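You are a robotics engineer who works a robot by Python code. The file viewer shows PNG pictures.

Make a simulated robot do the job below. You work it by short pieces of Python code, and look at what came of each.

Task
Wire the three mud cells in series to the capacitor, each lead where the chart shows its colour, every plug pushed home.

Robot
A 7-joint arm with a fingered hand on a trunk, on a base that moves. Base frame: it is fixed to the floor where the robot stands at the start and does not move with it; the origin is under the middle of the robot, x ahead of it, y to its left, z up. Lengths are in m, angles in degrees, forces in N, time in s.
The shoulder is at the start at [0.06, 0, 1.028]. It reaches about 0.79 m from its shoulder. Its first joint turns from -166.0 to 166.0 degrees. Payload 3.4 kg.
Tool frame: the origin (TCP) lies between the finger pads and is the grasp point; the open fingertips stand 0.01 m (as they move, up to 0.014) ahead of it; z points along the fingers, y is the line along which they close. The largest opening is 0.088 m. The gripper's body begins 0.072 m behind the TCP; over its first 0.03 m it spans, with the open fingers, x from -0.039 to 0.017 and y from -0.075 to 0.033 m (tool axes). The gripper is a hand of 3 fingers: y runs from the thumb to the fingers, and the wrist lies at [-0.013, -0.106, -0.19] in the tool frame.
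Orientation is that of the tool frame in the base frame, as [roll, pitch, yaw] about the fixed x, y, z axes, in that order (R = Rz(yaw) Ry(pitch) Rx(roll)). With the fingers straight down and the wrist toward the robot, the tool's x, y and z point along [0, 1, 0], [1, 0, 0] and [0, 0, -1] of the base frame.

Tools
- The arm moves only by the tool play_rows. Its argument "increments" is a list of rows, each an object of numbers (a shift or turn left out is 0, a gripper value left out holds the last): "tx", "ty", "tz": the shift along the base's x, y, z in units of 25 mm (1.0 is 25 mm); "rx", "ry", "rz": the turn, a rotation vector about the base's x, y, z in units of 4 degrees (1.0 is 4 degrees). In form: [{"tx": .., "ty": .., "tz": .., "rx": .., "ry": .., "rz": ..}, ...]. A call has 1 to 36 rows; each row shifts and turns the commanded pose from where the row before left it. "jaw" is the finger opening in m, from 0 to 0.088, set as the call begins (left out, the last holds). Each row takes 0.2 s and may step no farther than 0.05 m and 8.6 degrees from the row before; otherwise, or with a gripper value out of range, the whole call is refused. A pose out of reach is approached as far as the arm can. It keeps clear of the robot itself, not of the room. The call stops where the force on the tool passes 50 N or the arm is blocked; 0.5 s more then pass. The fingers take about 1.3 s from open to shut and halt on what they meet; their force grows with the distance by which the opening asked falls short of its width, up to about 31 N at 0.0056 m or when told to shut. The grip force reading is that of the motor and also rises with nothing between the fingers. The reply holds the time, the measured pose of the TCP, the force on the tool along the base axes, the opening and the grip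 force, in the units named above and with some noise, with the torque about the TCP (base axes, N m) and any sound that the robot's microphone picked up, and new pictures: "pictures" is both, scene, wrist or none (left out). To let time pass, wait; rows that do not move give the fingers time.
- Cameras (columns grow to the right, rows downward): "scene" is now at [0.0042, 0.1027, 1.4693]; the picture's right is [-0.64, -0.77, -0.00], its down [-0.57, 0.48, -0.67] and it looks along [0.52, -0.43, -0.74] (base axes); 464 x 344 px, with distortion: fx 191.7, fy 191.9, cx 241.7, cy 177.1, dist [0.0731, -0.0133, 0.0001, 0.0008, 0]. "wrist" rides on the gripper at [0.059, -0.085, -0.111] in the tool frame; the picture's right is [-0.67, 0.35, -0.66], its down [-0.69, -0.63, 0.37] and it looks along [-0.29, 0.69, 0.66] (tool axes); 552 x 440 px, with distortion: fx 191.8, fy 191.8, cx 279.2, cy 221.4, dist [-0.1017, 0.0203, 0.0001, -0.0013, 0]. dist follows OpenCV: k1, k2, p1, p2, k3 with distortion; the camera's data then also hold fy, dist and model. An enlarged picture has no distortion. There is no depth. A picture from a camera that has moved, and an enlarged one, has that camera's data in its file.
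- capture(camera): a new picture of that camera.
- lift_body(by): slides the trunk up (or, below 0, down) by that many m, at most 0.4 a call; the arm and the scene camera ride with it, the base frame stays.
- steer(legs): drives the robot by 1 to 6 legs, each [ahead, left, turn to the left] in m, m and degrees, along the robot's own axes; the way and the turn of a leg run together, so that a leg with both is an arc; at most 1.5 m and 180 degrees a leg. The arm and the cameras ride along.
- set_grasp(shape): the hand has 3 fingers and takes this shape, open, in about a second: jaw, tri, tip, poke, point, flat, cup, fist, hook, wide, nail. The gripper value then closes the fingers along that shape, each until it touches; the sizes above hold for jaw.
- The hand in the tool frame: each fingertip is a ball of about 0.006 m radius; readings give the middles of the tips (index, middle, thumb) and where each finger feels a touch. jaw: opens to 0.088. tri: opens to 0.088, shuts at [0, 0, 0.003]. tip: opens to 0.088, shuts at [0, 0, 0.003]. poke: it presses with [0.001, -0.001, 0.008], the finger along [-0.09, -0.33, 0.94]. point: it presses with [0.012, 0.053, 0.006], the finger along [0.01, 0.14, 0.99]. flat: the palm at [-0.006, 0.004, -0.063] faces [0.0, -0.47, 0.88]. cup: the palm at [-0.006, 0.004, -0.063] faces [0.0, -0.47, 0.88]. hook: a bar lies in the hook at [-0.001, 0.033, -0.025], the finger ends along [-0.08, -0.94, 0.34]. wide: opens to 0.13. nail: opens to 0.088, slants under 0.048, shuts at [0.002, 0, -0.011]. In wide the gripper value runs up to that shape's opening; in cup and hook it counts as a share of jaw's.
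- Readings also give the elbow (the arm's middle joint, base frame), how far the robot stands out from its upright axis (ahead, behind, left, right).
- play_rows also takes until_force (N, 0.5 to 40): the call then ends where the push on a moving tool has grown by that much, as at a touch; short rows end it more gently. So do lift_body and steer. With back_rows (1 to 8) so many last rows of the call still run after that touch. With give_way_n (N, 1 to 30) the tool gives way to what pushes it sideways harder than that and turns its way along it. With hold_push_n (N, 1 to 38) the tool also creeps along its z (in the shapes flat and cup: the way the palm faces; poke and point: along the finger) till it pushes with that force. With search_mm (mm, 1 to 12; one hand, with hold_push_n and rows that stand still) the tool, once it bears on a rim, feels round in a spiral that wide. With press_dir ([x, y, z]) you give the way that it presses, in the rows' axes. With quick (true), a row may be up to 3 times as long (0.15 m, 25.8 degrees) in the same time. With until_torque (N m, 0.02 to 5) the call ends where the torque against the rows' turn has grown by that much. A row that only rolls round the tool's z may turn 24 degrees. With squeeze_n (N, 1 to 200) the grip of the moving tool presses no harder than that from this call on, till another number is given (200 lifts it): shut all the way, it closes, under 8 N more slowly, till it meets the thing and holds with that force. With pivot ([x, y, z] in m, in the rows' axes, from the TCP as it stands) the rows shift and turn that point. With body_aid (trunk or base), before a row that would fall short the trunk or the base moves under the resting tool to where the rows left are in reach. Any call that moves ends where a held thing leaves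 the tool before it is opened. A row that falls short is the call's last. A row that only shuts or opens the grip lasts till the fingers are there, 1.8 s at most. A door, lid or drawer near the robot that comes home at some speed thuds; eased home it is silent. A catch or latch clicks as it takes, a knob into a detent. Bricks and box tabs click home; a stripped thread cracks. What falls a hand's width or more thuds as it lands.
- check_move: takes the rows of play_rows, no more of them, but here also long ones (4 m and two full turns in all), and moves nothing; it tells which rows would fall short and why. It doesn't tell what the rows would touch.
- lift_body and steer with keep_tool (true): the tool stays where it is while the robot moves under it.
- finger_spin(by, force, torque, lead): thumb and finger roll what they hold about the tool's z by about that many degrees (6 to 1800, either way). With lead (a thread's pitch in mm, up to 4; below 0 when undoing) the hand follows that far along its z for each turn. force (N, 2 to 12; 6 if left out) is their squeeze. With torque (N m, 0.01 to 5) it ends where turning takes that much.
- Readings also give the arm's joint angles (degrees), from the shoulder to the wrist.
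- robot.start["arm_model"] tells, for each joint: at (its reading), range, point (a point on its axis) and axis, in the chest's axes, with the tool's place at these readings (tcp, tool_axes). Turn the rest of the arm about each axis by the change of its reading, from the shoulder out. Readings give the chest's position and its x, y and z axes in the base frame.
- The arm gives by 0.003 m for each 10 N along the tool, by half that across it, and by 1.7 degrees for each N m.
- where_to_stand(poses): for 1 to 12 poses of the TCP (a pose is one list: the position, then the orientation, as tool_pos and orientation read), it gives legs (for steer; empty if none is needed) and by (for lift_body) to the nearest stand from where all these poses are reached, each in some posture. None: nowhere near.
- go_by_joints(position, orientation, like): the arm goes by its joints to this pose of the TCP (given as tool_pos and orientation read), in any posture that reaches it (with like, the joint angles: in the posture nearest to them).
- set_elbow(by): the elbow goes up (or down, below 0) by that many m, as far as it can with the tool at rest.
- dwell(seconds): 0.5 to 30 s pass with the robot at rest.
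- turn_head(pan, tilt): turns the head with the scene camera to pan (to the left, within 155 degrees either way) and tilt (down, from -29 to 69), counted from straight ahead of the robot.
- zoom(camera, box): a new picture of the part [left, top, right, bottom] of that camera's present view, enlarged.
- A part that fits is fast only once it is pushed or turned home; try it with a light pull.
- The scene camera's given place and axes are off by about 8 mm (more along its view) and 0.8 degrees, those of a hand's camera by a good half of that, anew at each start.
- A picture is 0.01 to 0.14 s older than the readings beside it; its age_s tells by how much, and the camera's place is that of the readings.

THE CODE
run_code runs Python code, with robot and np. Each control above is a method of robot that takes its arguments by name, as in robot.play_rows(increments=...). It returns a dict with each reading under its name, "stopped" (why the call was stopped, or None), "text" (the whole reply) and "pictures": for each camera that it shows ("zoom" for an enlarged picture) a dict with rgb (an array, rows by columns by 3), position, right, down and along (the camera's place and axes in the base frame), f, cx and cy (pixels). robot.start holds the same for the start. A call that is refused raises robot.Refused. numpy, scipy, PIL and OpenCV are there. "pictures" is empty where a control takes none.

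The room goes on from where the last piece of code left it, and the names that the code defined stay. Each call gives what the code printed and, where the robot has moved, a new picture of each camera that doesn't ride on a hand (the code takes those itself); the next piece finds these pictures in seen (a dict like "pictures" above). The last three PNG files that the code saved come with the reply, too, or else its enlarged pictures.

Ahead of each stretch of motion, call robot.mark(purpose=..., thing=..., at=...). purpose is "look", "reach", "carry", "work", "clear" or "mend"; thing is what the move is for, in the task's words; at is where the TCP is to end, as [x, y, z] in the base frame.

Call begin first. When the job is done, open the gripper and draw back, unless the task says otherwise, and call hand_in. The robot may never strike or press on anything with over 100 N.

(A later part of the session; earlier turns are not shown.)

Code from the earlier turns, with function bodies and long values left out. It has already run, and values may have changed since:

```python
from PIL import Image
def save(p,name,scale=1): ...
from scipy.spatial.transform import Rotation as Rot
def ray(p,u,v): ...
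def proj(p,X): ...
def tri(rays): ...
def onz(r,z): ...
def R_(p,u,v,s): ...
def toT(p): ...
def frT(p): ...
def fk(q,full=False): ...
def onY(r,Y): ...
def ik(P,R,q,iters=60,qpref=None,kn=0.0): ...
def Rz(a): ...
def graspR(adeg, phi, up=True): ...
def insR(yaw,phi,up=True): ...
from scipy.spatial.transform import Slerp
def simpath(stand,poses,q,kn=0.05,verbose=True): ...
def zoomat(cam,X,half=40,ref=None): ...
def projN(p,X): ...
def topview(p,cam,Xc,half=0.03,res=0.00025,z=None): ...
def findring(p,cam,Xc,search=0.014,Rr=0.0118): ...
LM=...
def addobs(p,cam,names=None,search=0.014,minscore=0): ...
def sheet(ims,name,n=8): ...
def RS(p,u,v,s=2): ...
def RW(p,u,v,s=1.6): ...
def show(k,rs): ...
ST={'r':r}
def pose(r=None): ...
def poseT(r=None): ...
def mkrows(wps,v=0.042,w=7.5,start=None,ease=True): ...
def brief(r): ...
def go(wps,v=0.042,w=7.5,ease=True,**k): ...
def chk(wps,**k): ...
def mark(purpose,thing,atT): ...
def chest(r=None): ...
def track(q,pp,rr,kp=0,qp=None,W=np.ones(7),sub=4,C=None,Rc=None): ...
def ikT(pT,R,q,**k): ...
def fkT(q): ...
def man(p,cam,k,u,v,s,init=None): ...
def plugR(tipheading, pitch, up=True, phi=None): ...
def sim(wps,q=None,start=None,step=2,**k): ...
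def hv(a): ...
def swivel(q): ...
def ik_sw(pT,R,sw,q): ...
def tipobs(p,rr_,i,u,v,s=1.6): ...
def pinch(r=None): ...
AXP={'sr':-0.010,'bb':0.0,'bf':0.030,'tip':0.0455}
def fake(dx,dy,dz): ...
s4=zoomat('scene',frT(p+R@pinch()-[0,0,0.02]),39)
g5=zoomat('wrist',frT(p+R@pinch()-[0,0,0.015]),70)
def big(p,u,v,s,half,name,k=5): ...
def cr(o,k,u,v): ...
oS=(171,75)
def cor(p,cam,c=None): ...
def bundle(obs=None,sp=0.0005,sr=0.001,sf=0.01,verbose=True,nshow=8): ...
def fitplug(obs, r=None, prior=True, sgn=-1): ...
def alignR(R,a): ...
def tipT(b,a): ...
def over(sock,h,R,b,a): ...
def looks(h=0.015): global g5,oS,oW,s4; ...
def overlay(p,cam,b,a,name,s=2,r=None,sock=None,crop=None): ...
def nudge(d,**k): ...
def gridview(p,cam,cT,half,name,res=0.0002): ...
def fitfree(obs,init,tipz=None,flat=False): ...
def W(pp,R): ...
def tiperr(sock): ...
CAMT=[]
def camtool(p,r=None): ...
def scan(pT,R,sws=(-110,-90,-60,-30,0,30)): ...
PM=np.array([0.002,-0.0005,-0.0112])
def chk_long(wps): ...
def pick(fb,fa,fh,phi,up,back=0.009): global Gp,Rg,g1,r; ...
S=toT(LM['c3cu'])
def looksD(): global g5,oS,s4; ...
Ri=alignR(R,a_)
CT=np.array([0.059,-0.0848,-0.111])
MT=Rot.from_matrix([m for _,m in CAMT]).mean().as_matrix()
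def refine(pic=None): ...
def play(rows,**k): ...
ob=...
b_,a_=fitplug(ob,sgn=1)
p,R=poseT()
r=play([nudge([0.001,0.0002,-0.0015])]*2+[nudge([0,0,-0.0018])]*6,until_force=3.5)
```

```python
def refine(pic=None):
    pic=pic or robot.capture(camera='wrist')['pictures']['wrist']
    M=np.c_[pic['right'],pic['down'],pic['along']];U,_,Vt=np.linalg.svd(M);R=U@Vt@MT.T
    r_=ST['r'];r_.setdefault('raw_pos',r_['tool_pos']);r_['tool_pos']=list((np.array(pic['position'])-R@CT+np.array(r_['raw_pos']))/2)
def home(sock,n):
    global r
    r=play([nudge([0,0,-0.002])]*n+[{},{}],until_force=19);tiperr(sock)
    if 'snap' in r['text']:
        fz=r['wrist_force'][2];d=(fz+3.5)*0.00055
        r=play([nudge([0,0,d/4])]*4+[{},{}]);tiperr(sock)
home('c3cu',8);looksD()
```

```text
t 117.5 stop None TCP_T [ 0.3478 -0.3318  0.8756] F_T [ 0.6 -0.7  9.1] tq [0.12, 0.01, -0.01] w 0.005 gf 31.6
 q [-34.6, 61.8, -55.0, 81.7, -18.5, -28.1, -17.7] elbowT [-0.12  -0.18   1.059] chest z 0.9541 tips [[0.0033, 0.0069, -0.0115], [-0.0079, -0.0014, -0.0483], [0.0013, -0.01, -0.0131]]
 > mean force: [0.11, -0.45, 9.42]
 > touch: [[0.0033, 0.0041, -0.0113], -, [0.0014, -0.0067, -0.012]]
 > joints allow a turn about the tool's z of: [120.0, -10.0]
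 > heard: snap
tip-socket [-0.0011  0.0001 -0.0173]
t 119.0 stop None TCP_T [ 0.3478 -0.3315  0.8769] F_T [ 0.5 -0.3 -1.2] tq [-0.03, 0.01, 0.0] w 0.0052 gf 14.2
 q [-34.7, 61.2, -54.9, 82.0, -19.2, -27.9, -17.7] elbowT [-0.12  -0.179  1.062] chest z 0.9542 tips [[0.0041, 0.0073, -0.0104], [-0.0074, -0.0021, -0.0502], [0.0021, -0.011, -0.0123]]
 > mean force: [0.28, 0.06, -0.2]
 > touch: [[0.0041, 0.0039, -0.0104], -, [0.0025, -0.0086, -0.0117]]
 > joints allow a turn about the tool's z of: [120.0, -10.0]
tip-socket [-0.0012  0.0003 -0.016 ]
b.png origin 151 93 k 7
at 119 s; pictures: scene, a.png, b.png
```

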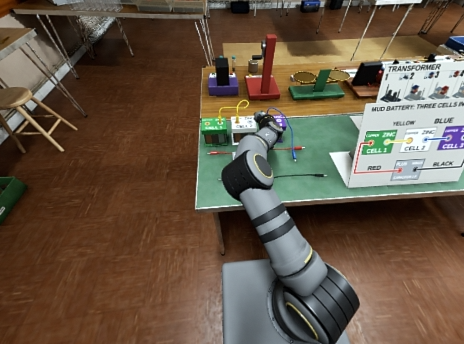

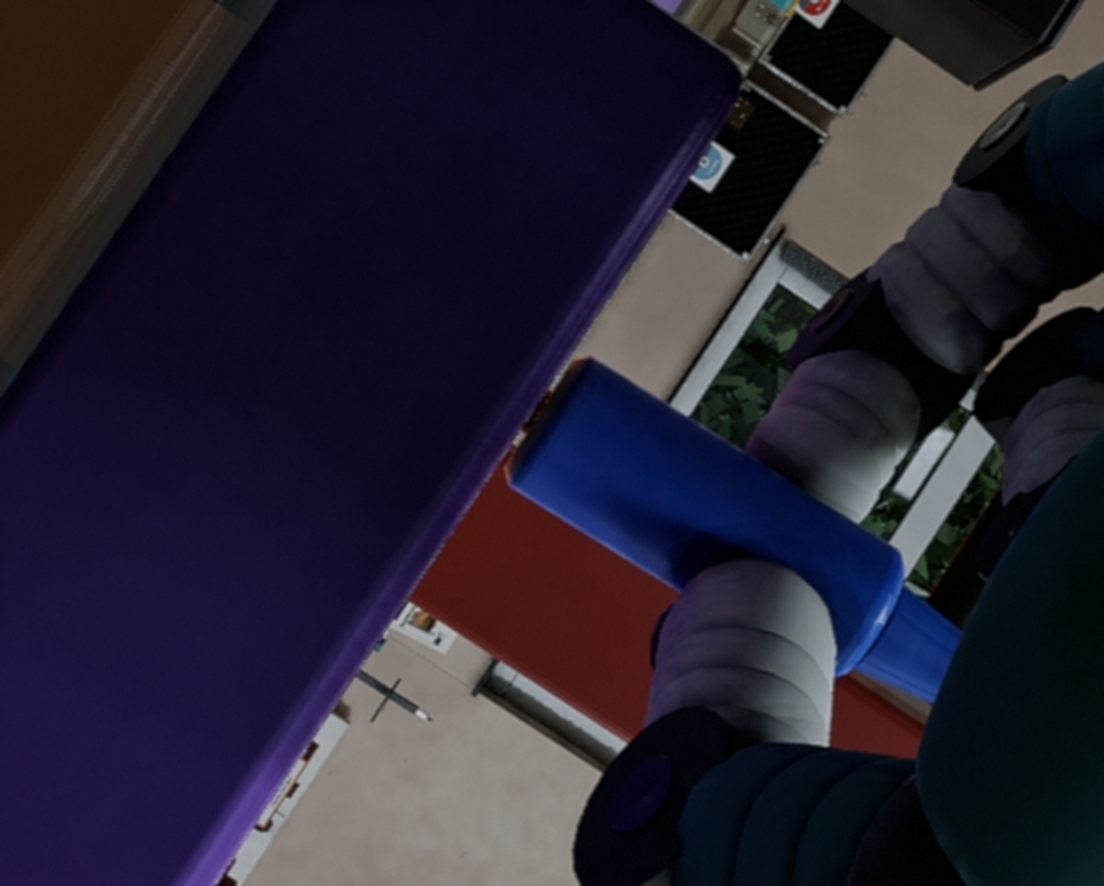

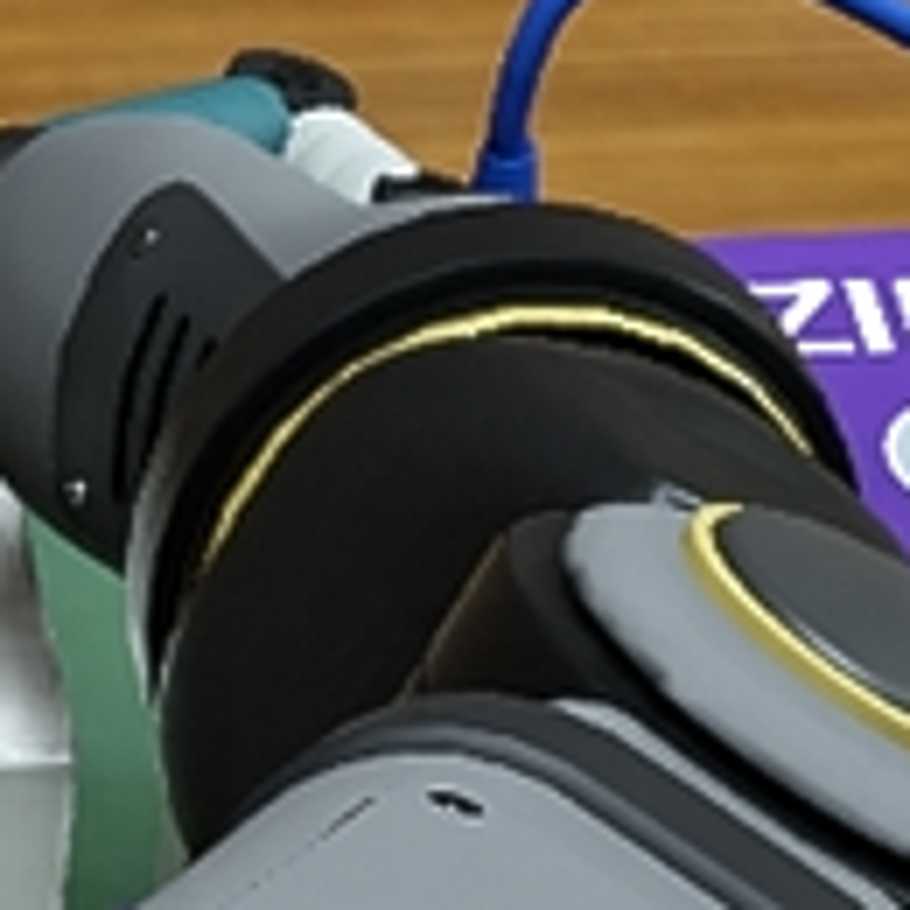

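```python
r=play([nudge([0,0,0.001])]*2+[{},{}]);tiperr('c3cu')
g5=zoomat('wrist',LM['c3cu']+[0,0,0.01],46);save(g5,'b.png',1.2)
XT=frT((0.2,-0.43,0.77));t1=zoomat('scene',XT,39);u,v=projN(cor(t1,'scene'),XT);big(t1,u,v,1,65,'a.png',7);oT=(int(u)-65,int(v)-65)
```

```text
t 120.2 stop None TCP_T [ 0.3486 -0.3319  0.8778] F_T [-1.6  0.5 -3.7] tq [-0.02, -0.04, 0.04] w 0.0054 gf 31.9
 q [-34.6, 61.2, -54.9, 81.9, -19.3, -28.0, -17.7] elbowT [-0.12  -0.179  1.067] chest z 0.9542 tips [[0.003, 0.0062, -0.0111], [-0.0063, -0.002, -0.0496], [0.0021, -0.011, -0.0123]]
 > mean force: [-0.54, -0.02, -3.97]
 > touch: [[0.0025, 0.0046, -0.0111], -, [0.0033, -0.008, -0.0115]]
 > joints allow a turn about the tool's z of: [120.0, -10.0]
tip-socket [-0.0004 -0.0002 -0.0151]
a.png origin 153 97 k 7
at 120 s; pictures: scene, b.png, a.png
```

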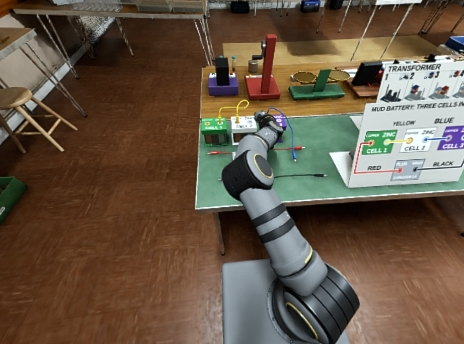

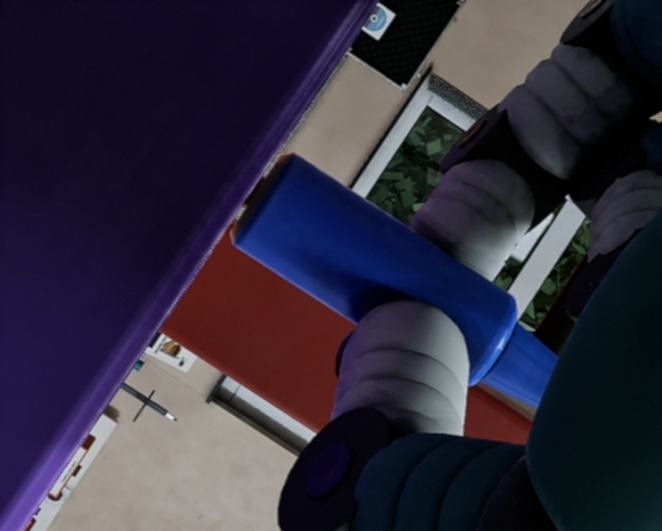

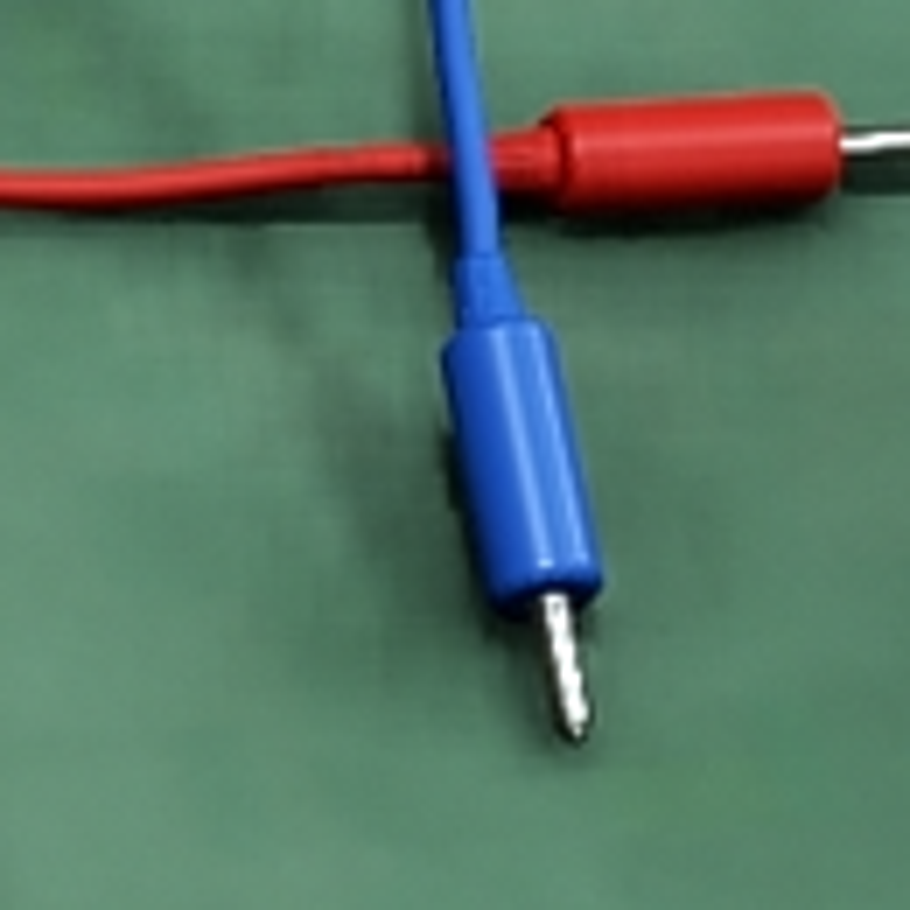

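```python
obS=[(t1,'scene',k,*cr(oT,7,*uv),1) for k,uv in {'sr':(479,263),'bb':(498,338),'bf':(549,591),'tip':(577,742)}.items()]
fb,fa,fh,fp=fitfree(obS,(0.22,-0.44,0.775,-170),tipz=0.7625)
pm=PM;Gp=fb+0.009*fa;Rg=graspR(fh,2)
p,R=poseT();S=toT(LM['c2zn']);Ri=insR(5,16)
def slerp(a,b,s):return Slerp([0,1],Rot.from_matrix([a,b]))(s).as_matrix()
p1=p-0.035*R[:,2]+[0,0,0.008]
for name,mid in(('slerp',[W((0.22,-0.33,0.89),slerp(R,Rg,0.4)),W((0.19,-0.40,0.85),slerp(R,Rg,0.8))]),('down',[W((0.23,-0.31,0.89),graspR(110,-20,False)),W((0.19,-0.38,0.86),graspR(-120,0))])):
    plan=[(p1,R)]+mid+[W(Gp+[-0.008,0,0.03],Rg)]
    plan2=[W(Gp+[0,0,0.03],Rg),W((0.22,-0.38,0.88),graspR(-173,-30)),W((0.27,-0.29,0.92),graspR(-175,-60)),W(S+[-0.003,0,0.048],Ri)]
    print(name);q1=sim(plan+[W(Gp,Rg)],step=4);sim(plan2,q=q1,start=W(Gp,Rg),step=4);chk_long(plan+[W(Gp,Rg)]+plan2+[W(S+[0,0,0.02],Ri)])
```

```text
back [ 0.2125 -0.4362  0.7746] heading -180.6 pitch 15.9 tip [ 0.1683 -0.4357  0.762 ] cost 2.3
slerp
0 [-38  59 -56  86 -19 -28 -19] tcp [ 0.34 -0.32  0.89] err 0 el [-0.13 -0.17  1.07] wr [ 0.14 -0.29  0.96]
4 [-54  55 -65 103  -2 -26 -22] tcp [ 0.28 -0.31  0.89] err 0 el [-0.18 -0.13  1.09] wr [ 0.08 -0.26  0.96]
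8 [-67  70 -78 104  31  -5 -13] tcp [ 0.24 -0.33  0.89] err 0 el [-0.2  -0.08  1.03] wr [ 0.07 -0.21  0.96]
12 [-66  86 -91  96  42  26  10] tcp [ 0.21 -0.35  0.88] err 0 el [-0.19 -0.07  0.97] wr [ 0.09 -0.2   0.98]
16 [-59  89 -94  90  44  43  26] tcp [ 0.19 -0.38  0.86] err 0 el [-0.17 -0.09  0.96] wr [ 0.11 -0.22  0.99]
20 [-47  87 -94  78  47  61  43] tcp [ 0.19 -0.41  0.84] err 0 el [-0.13 -0.13  0.97] wr [ 0.15 -0.26  1.  ]
24 [-31  85 -89  64  52  73  61] tcp [ 0.19 -0.44  0.8 ] err 0 el [-0.09 -0.19  0.98] wr [ 0.19 -0.33  0.99]
26 [-29  89 -87  60  54  72  64] tcp [ 0.2  -0.44  0.76] err 0 el [-0.09 -0.2   0.96] wr [ 0.2  -0.33  0.95]
0 [-28  87 -88  60  53  73  64] tcp [ 0.2  -0.44  0.78] err 0 el [-0.09 -0.2   0.97] wr [ 0.2  -0.33  0.97]
4 [-42  79 -92  80  59  60  58] tcp [ 0.21 -0.41  0.85] err 0 el [-0.12 -0.14  1.  ] wr [ 0.15 -0.31  1.03]
8 [-60  78 -93  98  75  36  61] tcp [ 0.24 -0.35  0.89] err 0 el [-0.17 -0.09  1.01] wr [ 0.09 -0.26  1.02]
12 [-61  95 -97  87  76  27  95] tcp [ 0.3  -0.27  0.91] err 0 el [-0.18 -0.08  0.94] wr [ 0.12 -0.18  0.97]
14 [ -54  104 -104   74   72   27  117] tcp [ 0.34 -0.25  0.9 ] err 0 el [-0.15 -0.1   0.9 ] wr [ 0.15 -0.16  0.94]
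10 every row is in reach
down
0 [-38  59 -56  86 -19 -28 -19] tcp [ 0.34 -0.32  0.89] err 0 el [-0.13 -0.17  1.07] wr [ 0.13 -0.29  0.96]
4 [-43  43 -53  98 -27 -20 -14] tcp [ 0.28 -0.31  0.89] err 0 el [-0.17 -0.18  1.13] wr [ 0.09 -0.27  0.99]
8 [  4  27   6  93 -37  13  -9] tcp [ 0.25 -0.31  0.89] err 0 el [-0.18 -0.3   1.17] wr [ 0.1  -0.28  1.05]
12 [ 16  28  17  88 -18  27  -7] tcp [ 0.22 -0.32  0.88] err 0 el [-0.18 -0.32  1.17] wr [ 0.11 -0.32  1.06]
16 [ 13  25   7  95 -16  25  14] tcp [ 0.2  -0.36  0.86] err 0 el [-0.19 -0.32  1.18] wr [ 0.09 -0.34  1.05]
20 [ -6  28 -15  94 -27  30  56] tcp [ 0.19 -0.39  0.84] err 0 el [-0.18 -0.28  1.17] wr [ 0.1  -0.33  1.03]
24 [-12  41 -24  79 -24  51  82] tcp [ 0.19 -0.42  0.83] err 0 el [-0.14 -0.26  1.13] wr [ 0.15 -0.32  1.02]
28 [-10  54 -25  64 -19  64  93] tcp [ 0.19 -0.44  0.8 ] err 0 el [-0.1  -0.27  1.08] wr [ 0.19 -0.33  0.99]
30 [ -9  60 -24  60 -18  63  94] tcp [ 0.2  -0.44  0.76] err 0 el [-0.09 -0.27  1.06] wr [ 0.2  -0.33  0.95]
0 [ -9  58 -24  60 -18  64  93] tcp [ 0.2  -0.44  0.78] err 0 el [-0.09 -0.27  1.06] wr [ 0.2  -0.33  0.97]
4 [-17  40 -28  80 -23  48 102] tcp [ 0.21 -0.41  0.85] err 0 el [-0.14 -0.25  1.13] wr [ 0.15 -0.31  1.03]
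8 [-43  36 -49  98 -37  21 139] tcp [ 0.24 -0.35  0.89] err 0 el [-0.19 -0.19  1.15] wr [ 0.09 -0.26  1.02]
12 [-57  63 -66  87 -32  14 172] tcp [ 0.3  -0.27  0.91] err 0 el [-0.17 -0.11  1.06] wr [ 0.12 -0.18  0.97]
14 [-53  78 -73  74 -16  16 172] tcp [ 0.34 -0.25  0.9 ] err 0 el [-0.15 -0.1   1.  ] wr [ 0.15 -0.16  0.94]
10 every row is in reach
at 120 s; pictures: scene
```

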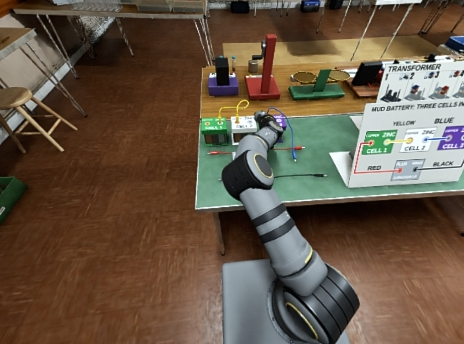

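```python
BOX={'cell1':((0.294,-0.15,0.76),(0.38,-0.04,0.856)),'cell2':((0.294,-0.28,0.76),(0.38,-0.17,0.856)),'cell3':((0.294,-0.41,0.76),(0.38,-0.30,0.856)),'cap':((0.124,-0.286,0.76),(0.21,-0.163,0.806)),'table':((-0.025,-1.5,0.7),(0.5,-0.01,0.76)),'chart':((0.02,-1.0,0.76),(0.22,-0.597,1.025))}
PLUGGED=['c1zn','c2cu','c3cu']
SPH={'cam':((0.063,-0.094,-0.12),0.026),'flange':((-0.0128,-0.062,-0.13),0.04),'wrist':((-0.0128,-0.106,-0.19),0.052),'thenar':((0.002,-0.03,-0.055),0.018),'mcp':((0.003,0.025,-0.068),0.012),'mmcp':((-0.012,0.025,-0.068),0.011),'pip':((0.003,0.04,-0.02),0.008),'mpip':((-0.01,0.028,-0.03),0.008),'ip':((0.002,-0.036,-0.014),0.008)}
def clear(wps,start=None,skip=(),**k):
    rows,pp,rr=mkrows(wps,start=start,**k);bx=dict(BOX)
    for s in PLUGGED:
        if s not in skip:c=toT(LM[s]);bx['plug '+s]=(c-[0.006,0.006,0],c+[0.006,0.006,0.05])
    out=[]
    for n,(c,rad) in SPH.items():
        X=pp+rr.apply(np.array(c))
        for bn,(lo,hi) in bx.items():
            d=np.linalg.norm(np.maximum(np.maximum(np.array(lo)-X,X-np.array(hi)),0),axis=1)-rad
            out.append((round(float(d.min())*1000),n,bn,int(d.argmin())))
    print('clearance mm',sorted(out)[:5],'rows',len(rows));return sorted(out)[0][0]
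plan=[(p1,R),W((0.22,-0.33,0.89),slerp(R,Rg,0.4)),W((0.19,-0.40,0.85),slerp(R,Rg,0.8)),W(Gp+[-0.008,0,0.03],Rg)]
clear(plan+[W(Gp,Rg)]);clear(plan2+[W(S+[0,0,0.02],Ri)],start=W(Gp,Rg))
```

```text
clearance mm [(7, 'cam', 'cell3', 27), (7, 'ip', 'table', 27), (13, 'pip', 'table', 27), (16, 'ip', 'plug c3cu', 0), (17, 'ip', 'cell3', 0)] rows 27
clearance mm [(6, 'mpip', 'cell2', 15), (7, 'cam', 'cell3', 0), (7, 'ip', 'plug c2cu', 15), (7, 'ip', 'table', 0), (13, 'ip', 'cell2', 15)] rows 15
at 120 s; pictures: none, as the robot has not moved
```

```python
Rg=graspR(fh,-1)
mark('clear','blue plug in cell 3 copper',p1)
r=play([{}],jaw=0.024)
mark('reach','blue lead, second plug',Gp-Rg@PM)
plan=[(p1,R),W((0.22,-0.33,0.89),slerp(R,Rg,0.4)),W((0.19,-0.40,0.85),slerp(R,Rg,0.8)),W(Gp+[-0.006,0,0.028],Rg)]
rows,_,_=mkrows(plan);c=robot.check_move(increments=rows);print(c['text'])
if c['text'].startswith('every'):
    r=play(rows)
    g1=zoomat('wrist',frT(Gp+0.005*fa),50);save(g1,'a.png',2)
    t2=zoomat('scene',frT((0.27,-0.35,0.84)),55);save(t2,'b.png',2)
    for k in AXP:print(k,projN(cor(g1,'wrist'),frT(fb+fa*AXP[k]))*2)
```

```text
t 122.0 stop None TCP_T [ 0.3485 -0.3318  0.8782] F_T [-0.3  0.2  0.2] tq [0.0, 0.03, -0.01] w 0.0248 gf 0.0
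 q [-34.5, 61.1, -54.8, 81.8, -19.4, -27.9, -17.7] elbowT [-0.122 -0.179  1.065] chest z 0.9542 tips [[0.0022, 0.0176, -0.0115], [-0.007, -0.0041, -0.0406], [0.0017, -0.0192, -0.0117]]
 > mean force: [-0.43, 0.04, -1.46]
 > joints allow a turn about the tool's z of: [120.0, -10.0]
every row is in reach
fingertips at the last pose, as now bent (base frame): [[0.46, -0.501, 0.801], [0.46, -0.477, 0.831], [0.475, -0.467, 0.802]]
t 128.0 stop None TCP_T [ 0.1956 -0.4367  0.7892] F_T [ 0.2 -0.   0. ] tq [0.0, -0.02, 0.0] w 0.0247 gf 0.0
 q [-32.2, 85.6, -89.0, 66.8, 54.4, 70.2, 61.7] elbowT [-0.095 -0.184  0.976] chest z 0.954 tips [[0.0022, 0.0176, -0.0115], [-0.0075, -0.0035, -0.0397], [0.0022, -0.0188, -0.0112]]
 > joints allow a turn about the tool's z of: [30.0, -160.0]
sr [398.1793 196.8037]
bb [470.1262 286.959 ]
bf [664.1125 530.0398]
tip [755.994  645.1748]
at 128 s; pictures: scene, a.png, b.png
```

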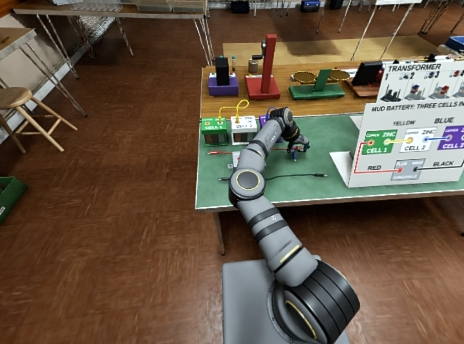

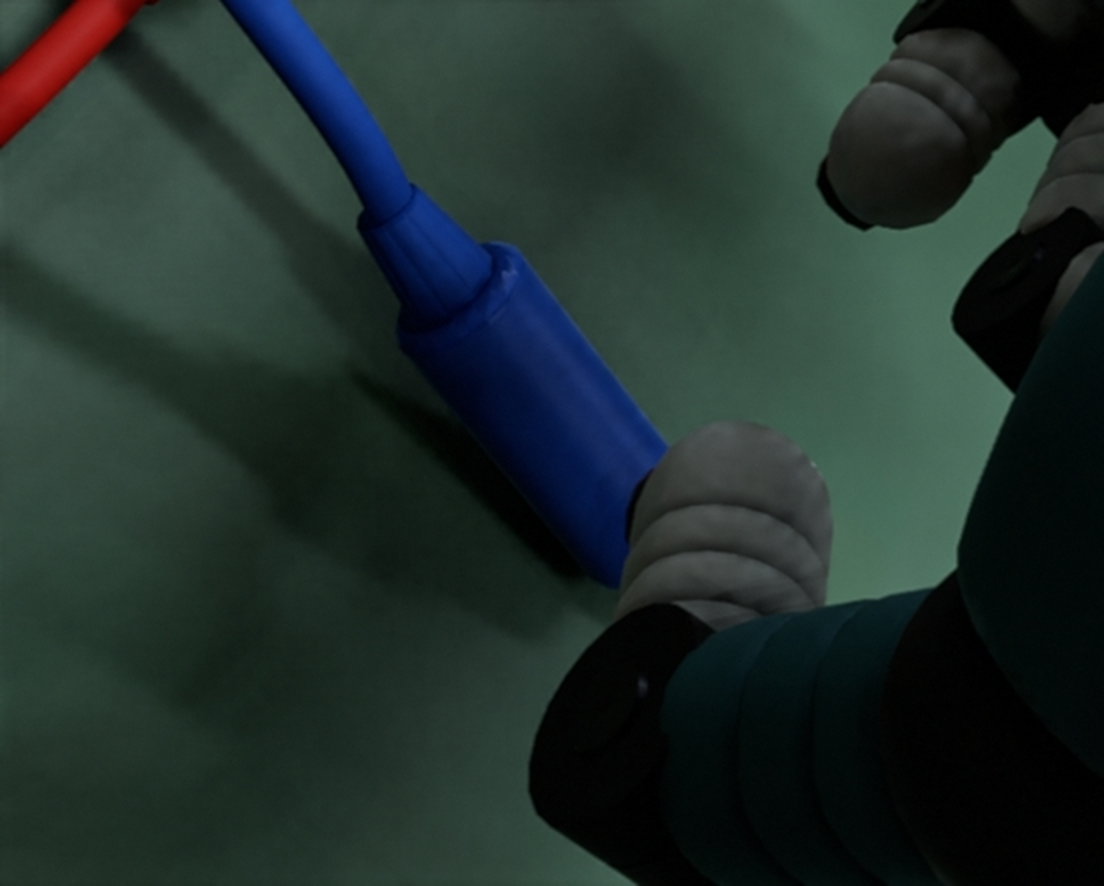

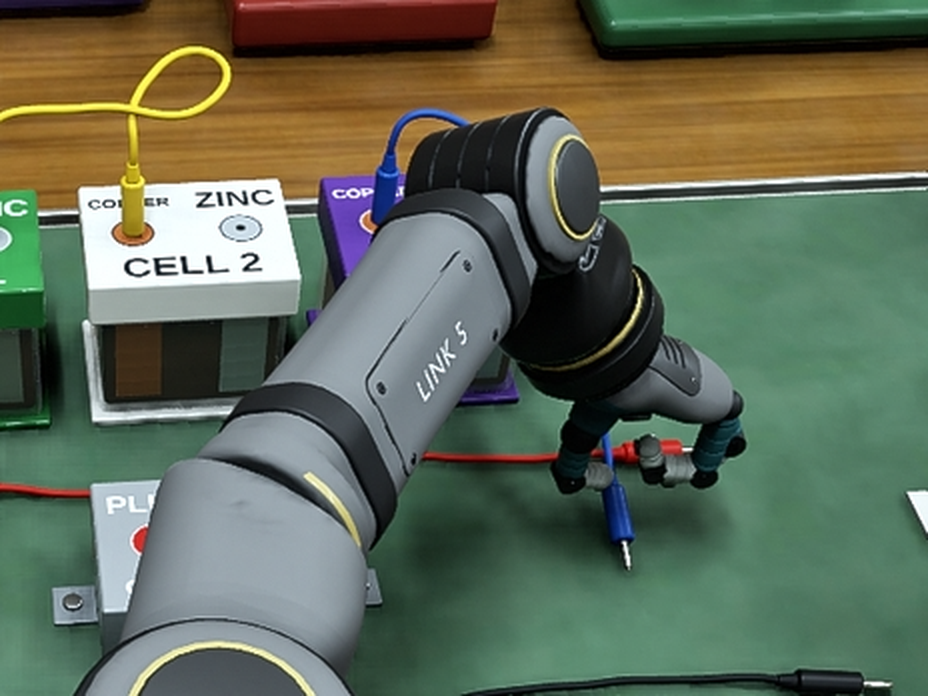

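```python
obW=[(g1,'wrist',k,*uv,2) for k,uv in {'sr':(387,203),'bb':(453,289)}.items()]+[(g1,'wrist','edge',*uv,2) for uv in[(535,272),(665,445),(420,375),(585,570)]]
fb,fa,fh,fp=fitfree(obS+obW,(0.2125,-0.436,0.775,-180),tipz=0.7625)
Gp=fb+0.009*fa;Rg=graspR(fh,-1);print(Gp)
r=go([(Gp+[-0.001,0,0.012]-Rg@PM,Rg),(Gp+[0,0,-0.0005]-Rg@PM,Rg)],v=0.008,until_force=3)
p,R=poseT();e=p+R@PM-Gp;print('pinch-G',e)
if np.abs(e).max()<0.0025 and not r['stopped']:r=play([{}],jaw=0.0,squeeze_n=8)
g1=zoomat('wrist',frT(Gp),50);save(g1,'a.png',2)
```

```text
back [ 0.2132 -0.4354  0.7738] heading -180.9 pitch 15.8 tip [ 0.1689 -0.4347  0.7613] cost 6.5
[ 0.2045 -0.4353  0.7713]
t 129.9 stop None TCP_T [ 0.2029 -0.4369  0.7597] F_T [0.  0.4 0.1] tq [-0.01, 0.02, -0.04] w 0.0247 gf 0.1
 q [-30.3, 88.4, -86.9, 63.2, 54.6, 69.0, 65.3] elbowT [-0.09  -0.19   0.957] chest z 0.954 tips [[0.0022, 0.0176, -0.0115], [-0.0075, -0.0035, -0.0397], [0.0022, -0.0188, -0.0112]]
 > joints allow a turn about the tool's z of: [20.0, -160.0]
pinch-G [ 0.0001 -0.0012 -0.0004]
t 131.7 stop None TCP_T [ 0.203  -0.4369  0.7599] F_T [ 0.2 -0.5 -0.2] tq [-0.01, 0.02, 0.02] w 0.0061 gf 7.3
 q [-30.2, 88.4, -86.9, 63.2, 54.6, 69.0, 65.3] elbowT [-0.089 -0.193  0.96 ] chest z 0.954 tips [[0.0028, 0.0069, -0.0094], [-0.0078, -0.003, -0.0458], [0.0015, -0.012, -0.0118]]
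 > mean force: [-0.06, 0.1, -0.02]
 > touch: [[0.0037, 0.0033, -0.0106], -, [0.0024, -0.0078, -0.0123]]
 > joints allow a turn about the tool's z of: [20.0, -160.0]
at 132 s; pictures: scene, a.png
```

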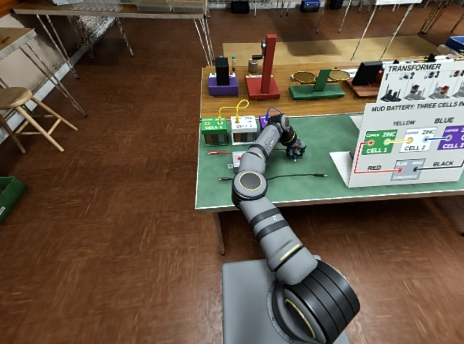

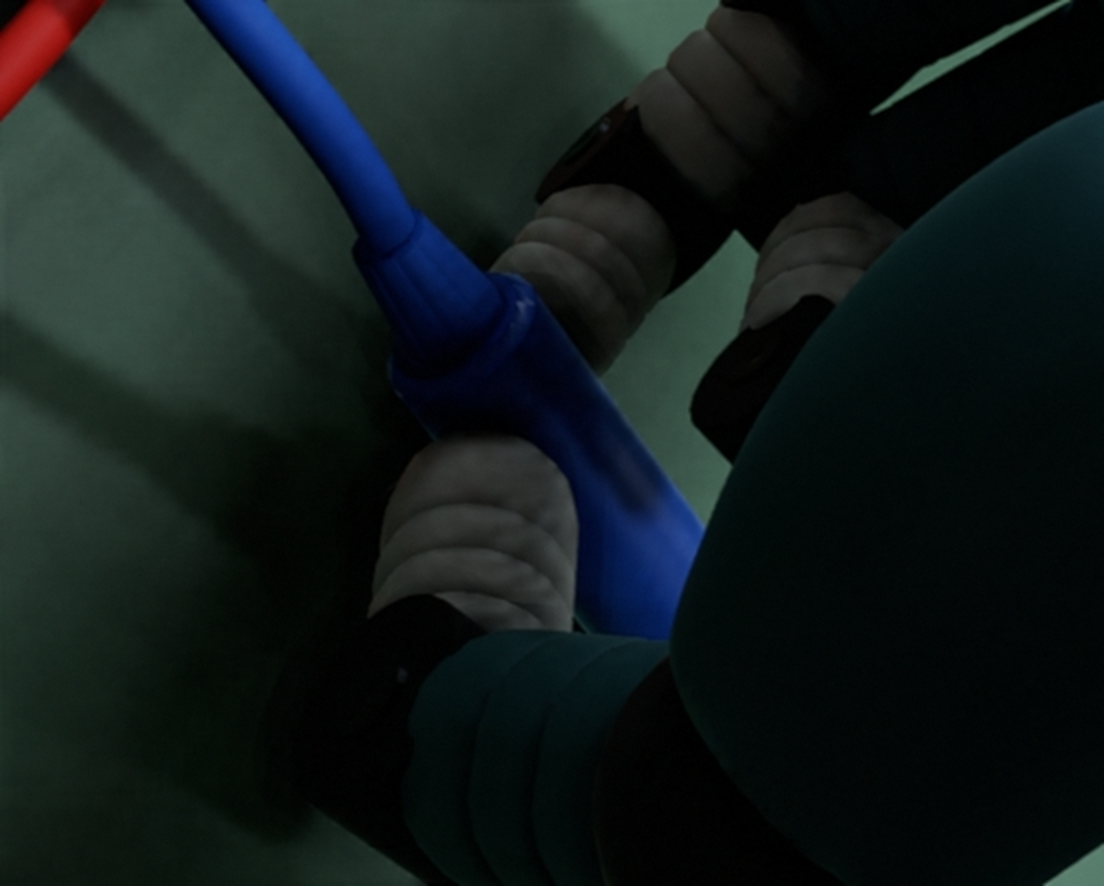

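```python
pm=pinch();S=toT(LM['c2zn']);Ri=insR(9,15)
plan2=[W(Gp+[-0.002,0,0.03],graspR(fh,-3)),W((0.21,-0.385,0.88),graspR(-176,-30)),W((0.26,-0.29,0.92),graspR(-173,-60)),W(S+[-0.003,0,0.048],Ri)]
rows,_,_=mkrows(plan2,v=0.035);c=robot.check_move(increments=rows);print(c['text']);cl=clear(plan2)
if c['text'].startswith('every') and cl>2:
    mark('carry','blue lead, second plug to cell 2 zinc',S+[0.011,0,0.02])
    r=play(rows,jaw=0.0,squeeze_n=200)
    looks();t2=zoomat('scene',frT((0.30,-0.27,0.87)),50);save(t2,'c.png',2)
```

```text
every row is in reach
fingertips at the last pose, as now bent (base frame): [[0.662, -0.374, 0.905], [0.628, -0.355, 0.905], [0.665, -0.355, 0.904]]
clearance mm [(6, 'ip', 'table', 0), (10, 'ip', 'plug c2cu', 13), (12, 'cam', 'cell3', 0), (12, 'pip', 'table', 0), (16, 'pip', 'plug c3cu', 13)] rows 13
t 135.2 stop None TCP_T [ 0.3434 -0.2537  0.8997] F_T [ 0.4 -0.1 -0.1] tq [0.0, 0.01, 0.04] w 0.0048 gf 31.1
 q [-55.6, 100.1, -98.2, 77.7, 76.8, 19.6, 106.2] elbowT [-0.158 -0.099  0.911] chest z 0.9542 tips [[0.0033, 0.0077, -0.0111], [-0.0078, -0.0017, -0.0499], [0.0009, -0.0101, -0.0124]]
 > touch: [[0.0025, 0.004, -0.0106], -, [0.0019, -0.0066, -0.0117]]
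 > joints allow a turn about the tool's z of: [360.0, -360.0]
b.png origin 150 90 k 7
at 136 s; pictures: scene, a.png, b.png, c.png
```

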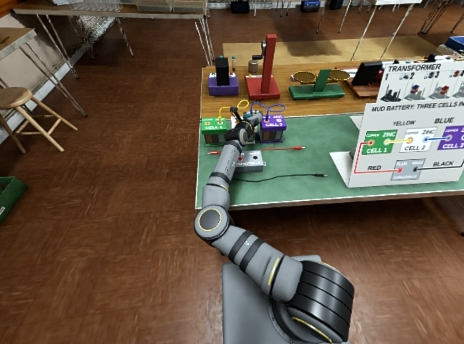

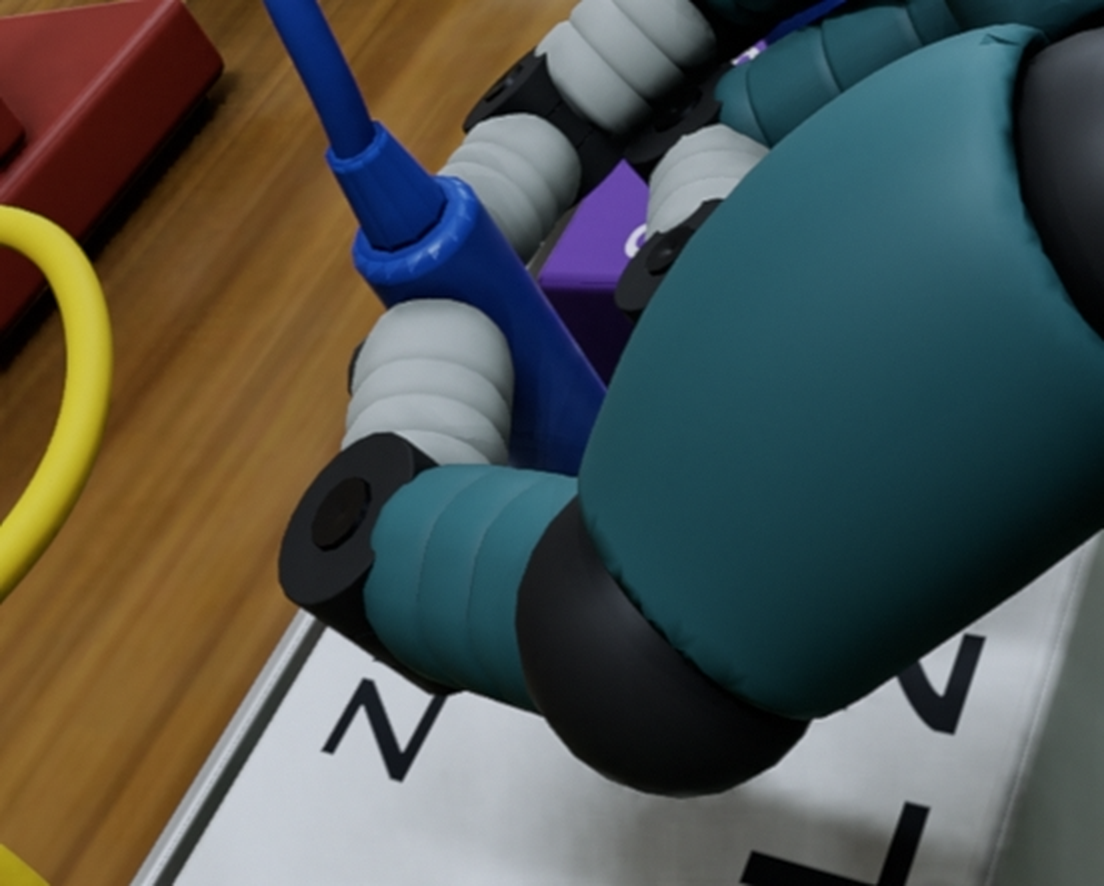

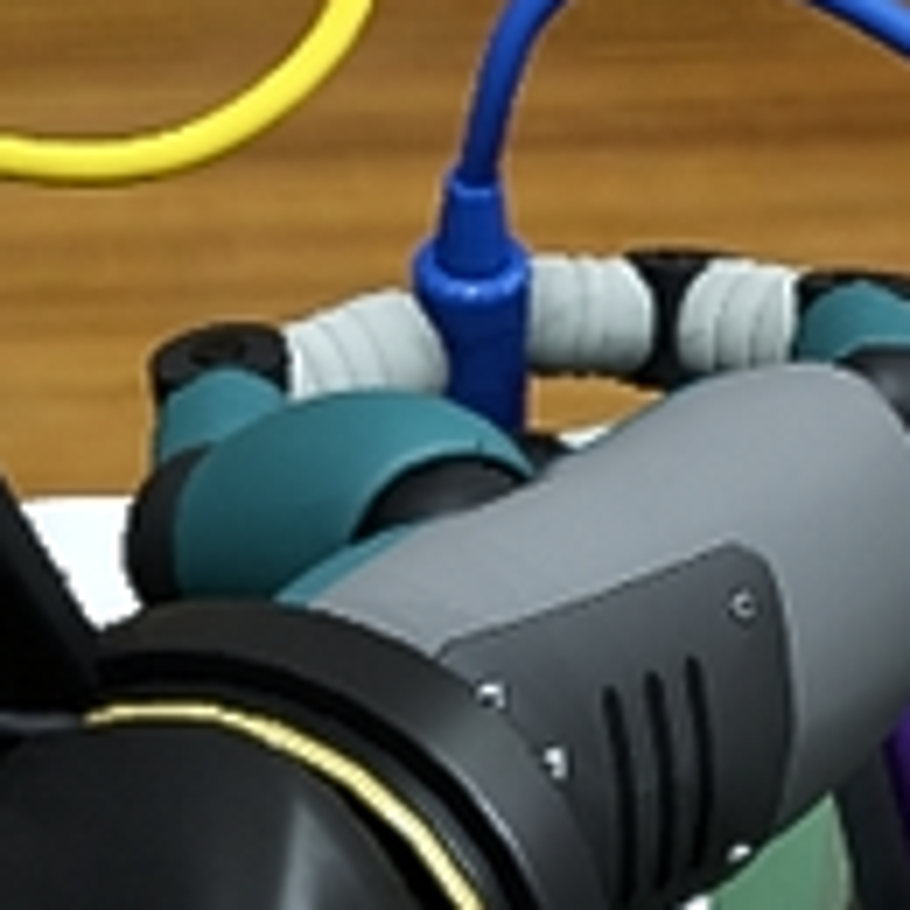

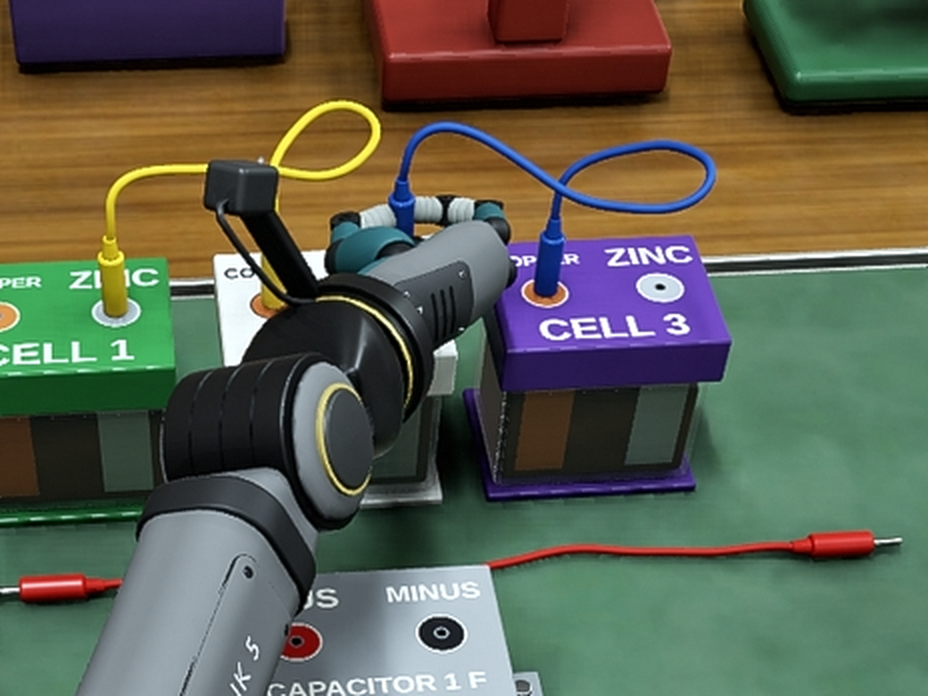

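```python
def fixcam(pic):
    # put the wrist picture's pose on the fused hand pose
    P,R=pose();q=dict(pic);q['position']=P+R@CT;q['right'],q['down'],q['along']=(R@MT).T;return q
g5=fixcam(g5)
ob=[(g5,'wrist','sr',356,148,2),(g5,'wrist','bb',414,228,2)]+[(g5,'wrist','edge',*uv,2) for uv in[(490,216),(550,304),(605,385),(384,303)]]
ob+=[(s4,'scene','sr',*cr(oS,7,474,187),1),(s4,'scene','bb',*cr(oS,7,472,270),1),(s4,'scene','edge',*cr(oS,7,527,415),1)]
b_,a_=fitplug(ob);print(S);overlay(g5,'wrist',b_,a_,'a.png',sock='c2zn')
overlay(s4,'scene',b_,a_,'b.png',s=6,sock='c2zn');im=Image.open('b.png');im.crop((oS[0]*6,oS[1]*6,oS[0]*6+780,oS[1]*6+780)).save('b.png')
```

```text
back [ 0.0098 -0.0013 -0.0138] axis [-0.9587  0.0445  0.2808] phi 16.3 side 2.6 pinch from back 0.008 off [-0.0001 -0.0002 -0.0002] cost 1.4 | axis_T [ 0.028  -0.0412 -0.9988] tip_T [ 0.3338 -0.2559  0.8668]
[ 0.3374 -0.2525  0.8561]
at 136 s; pictures: a.png, b.png
```

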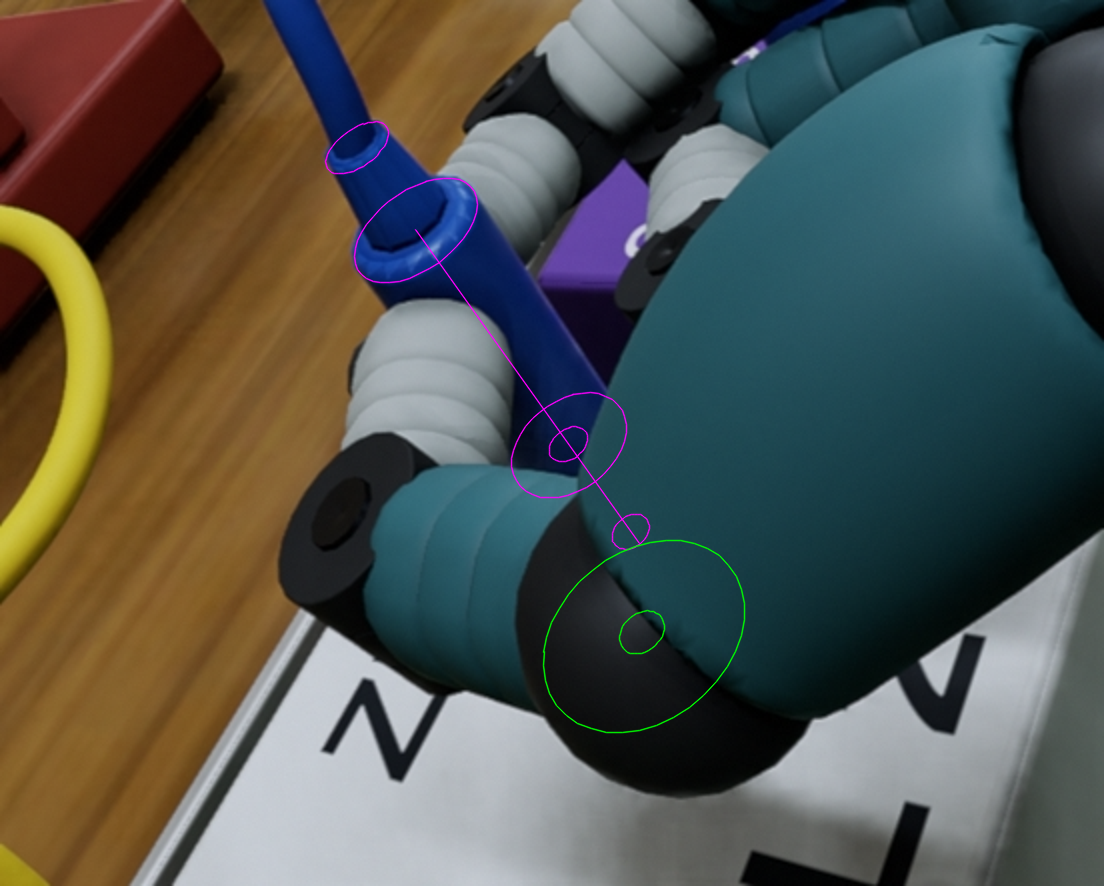

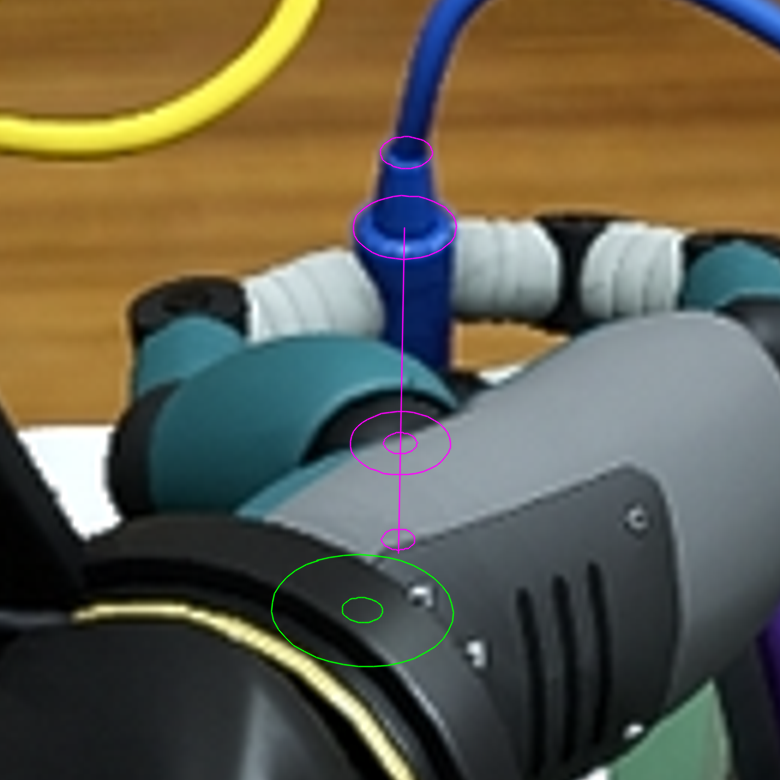

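```python
def enter(sock,thing):
    global r
    p,R=poseT();Ri=alignR(R,a_)
    mark('work',thing,over(sock,-0.016,Ri,b_,a_))
    r=go([(over(sock,0.004,Ri,b_,a_),Ri),(over(sock,-0.007,Ri,b_,a_),Ri)],v=0.002,w=2.5,ease=False,until_force=3.5)
    return tiperr(sock)
e=enter('c2zn','blue plug into cell 2 zinc')
looks();overlay(fixcam(g5),'wrist',b_,a_,'a.png',sock='c2zn')
```

```text
t 138.4 stop stopped in row 10: the force on the tool changed by as much as was asked; the commanded pose now lies on the row's line, as far along as the tool got TCP_T [ 0.349  -0.2512  0.8846] F_T [ 0.1 -0.4  1.7] tq [0.0, 0.01, 0.02] w 0.0046 gf 31.0
 q [-54.3, 99.2, -96.6, 75.3, 77.0, 20.4, 106.6] elbowT [-0.155 -0.104  0.915] chest z 0.9542 tips [[0.0028, 0.006, -0.0116], [-0.0078, -0.0017, -0.0499], [0.0041, -0.0106, -0.0125]]
 > touch: [[0.0023, 0.004, -0.0112], -, [0.0044, -0.0077, -0.012]]
 > joints allow a turn about the tool's z of: [360.0, -360.0]
 > stopped in row 10: the force on the tool changed by as much as was asked; the commanded pose now lies on the row's line, as far along as the tool got
tip-socket [ 0.0012  0.0005 -0.0042]
b.png origin 150 91 k 7
at 138 s; pictures: scene, b.png, a.png
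```

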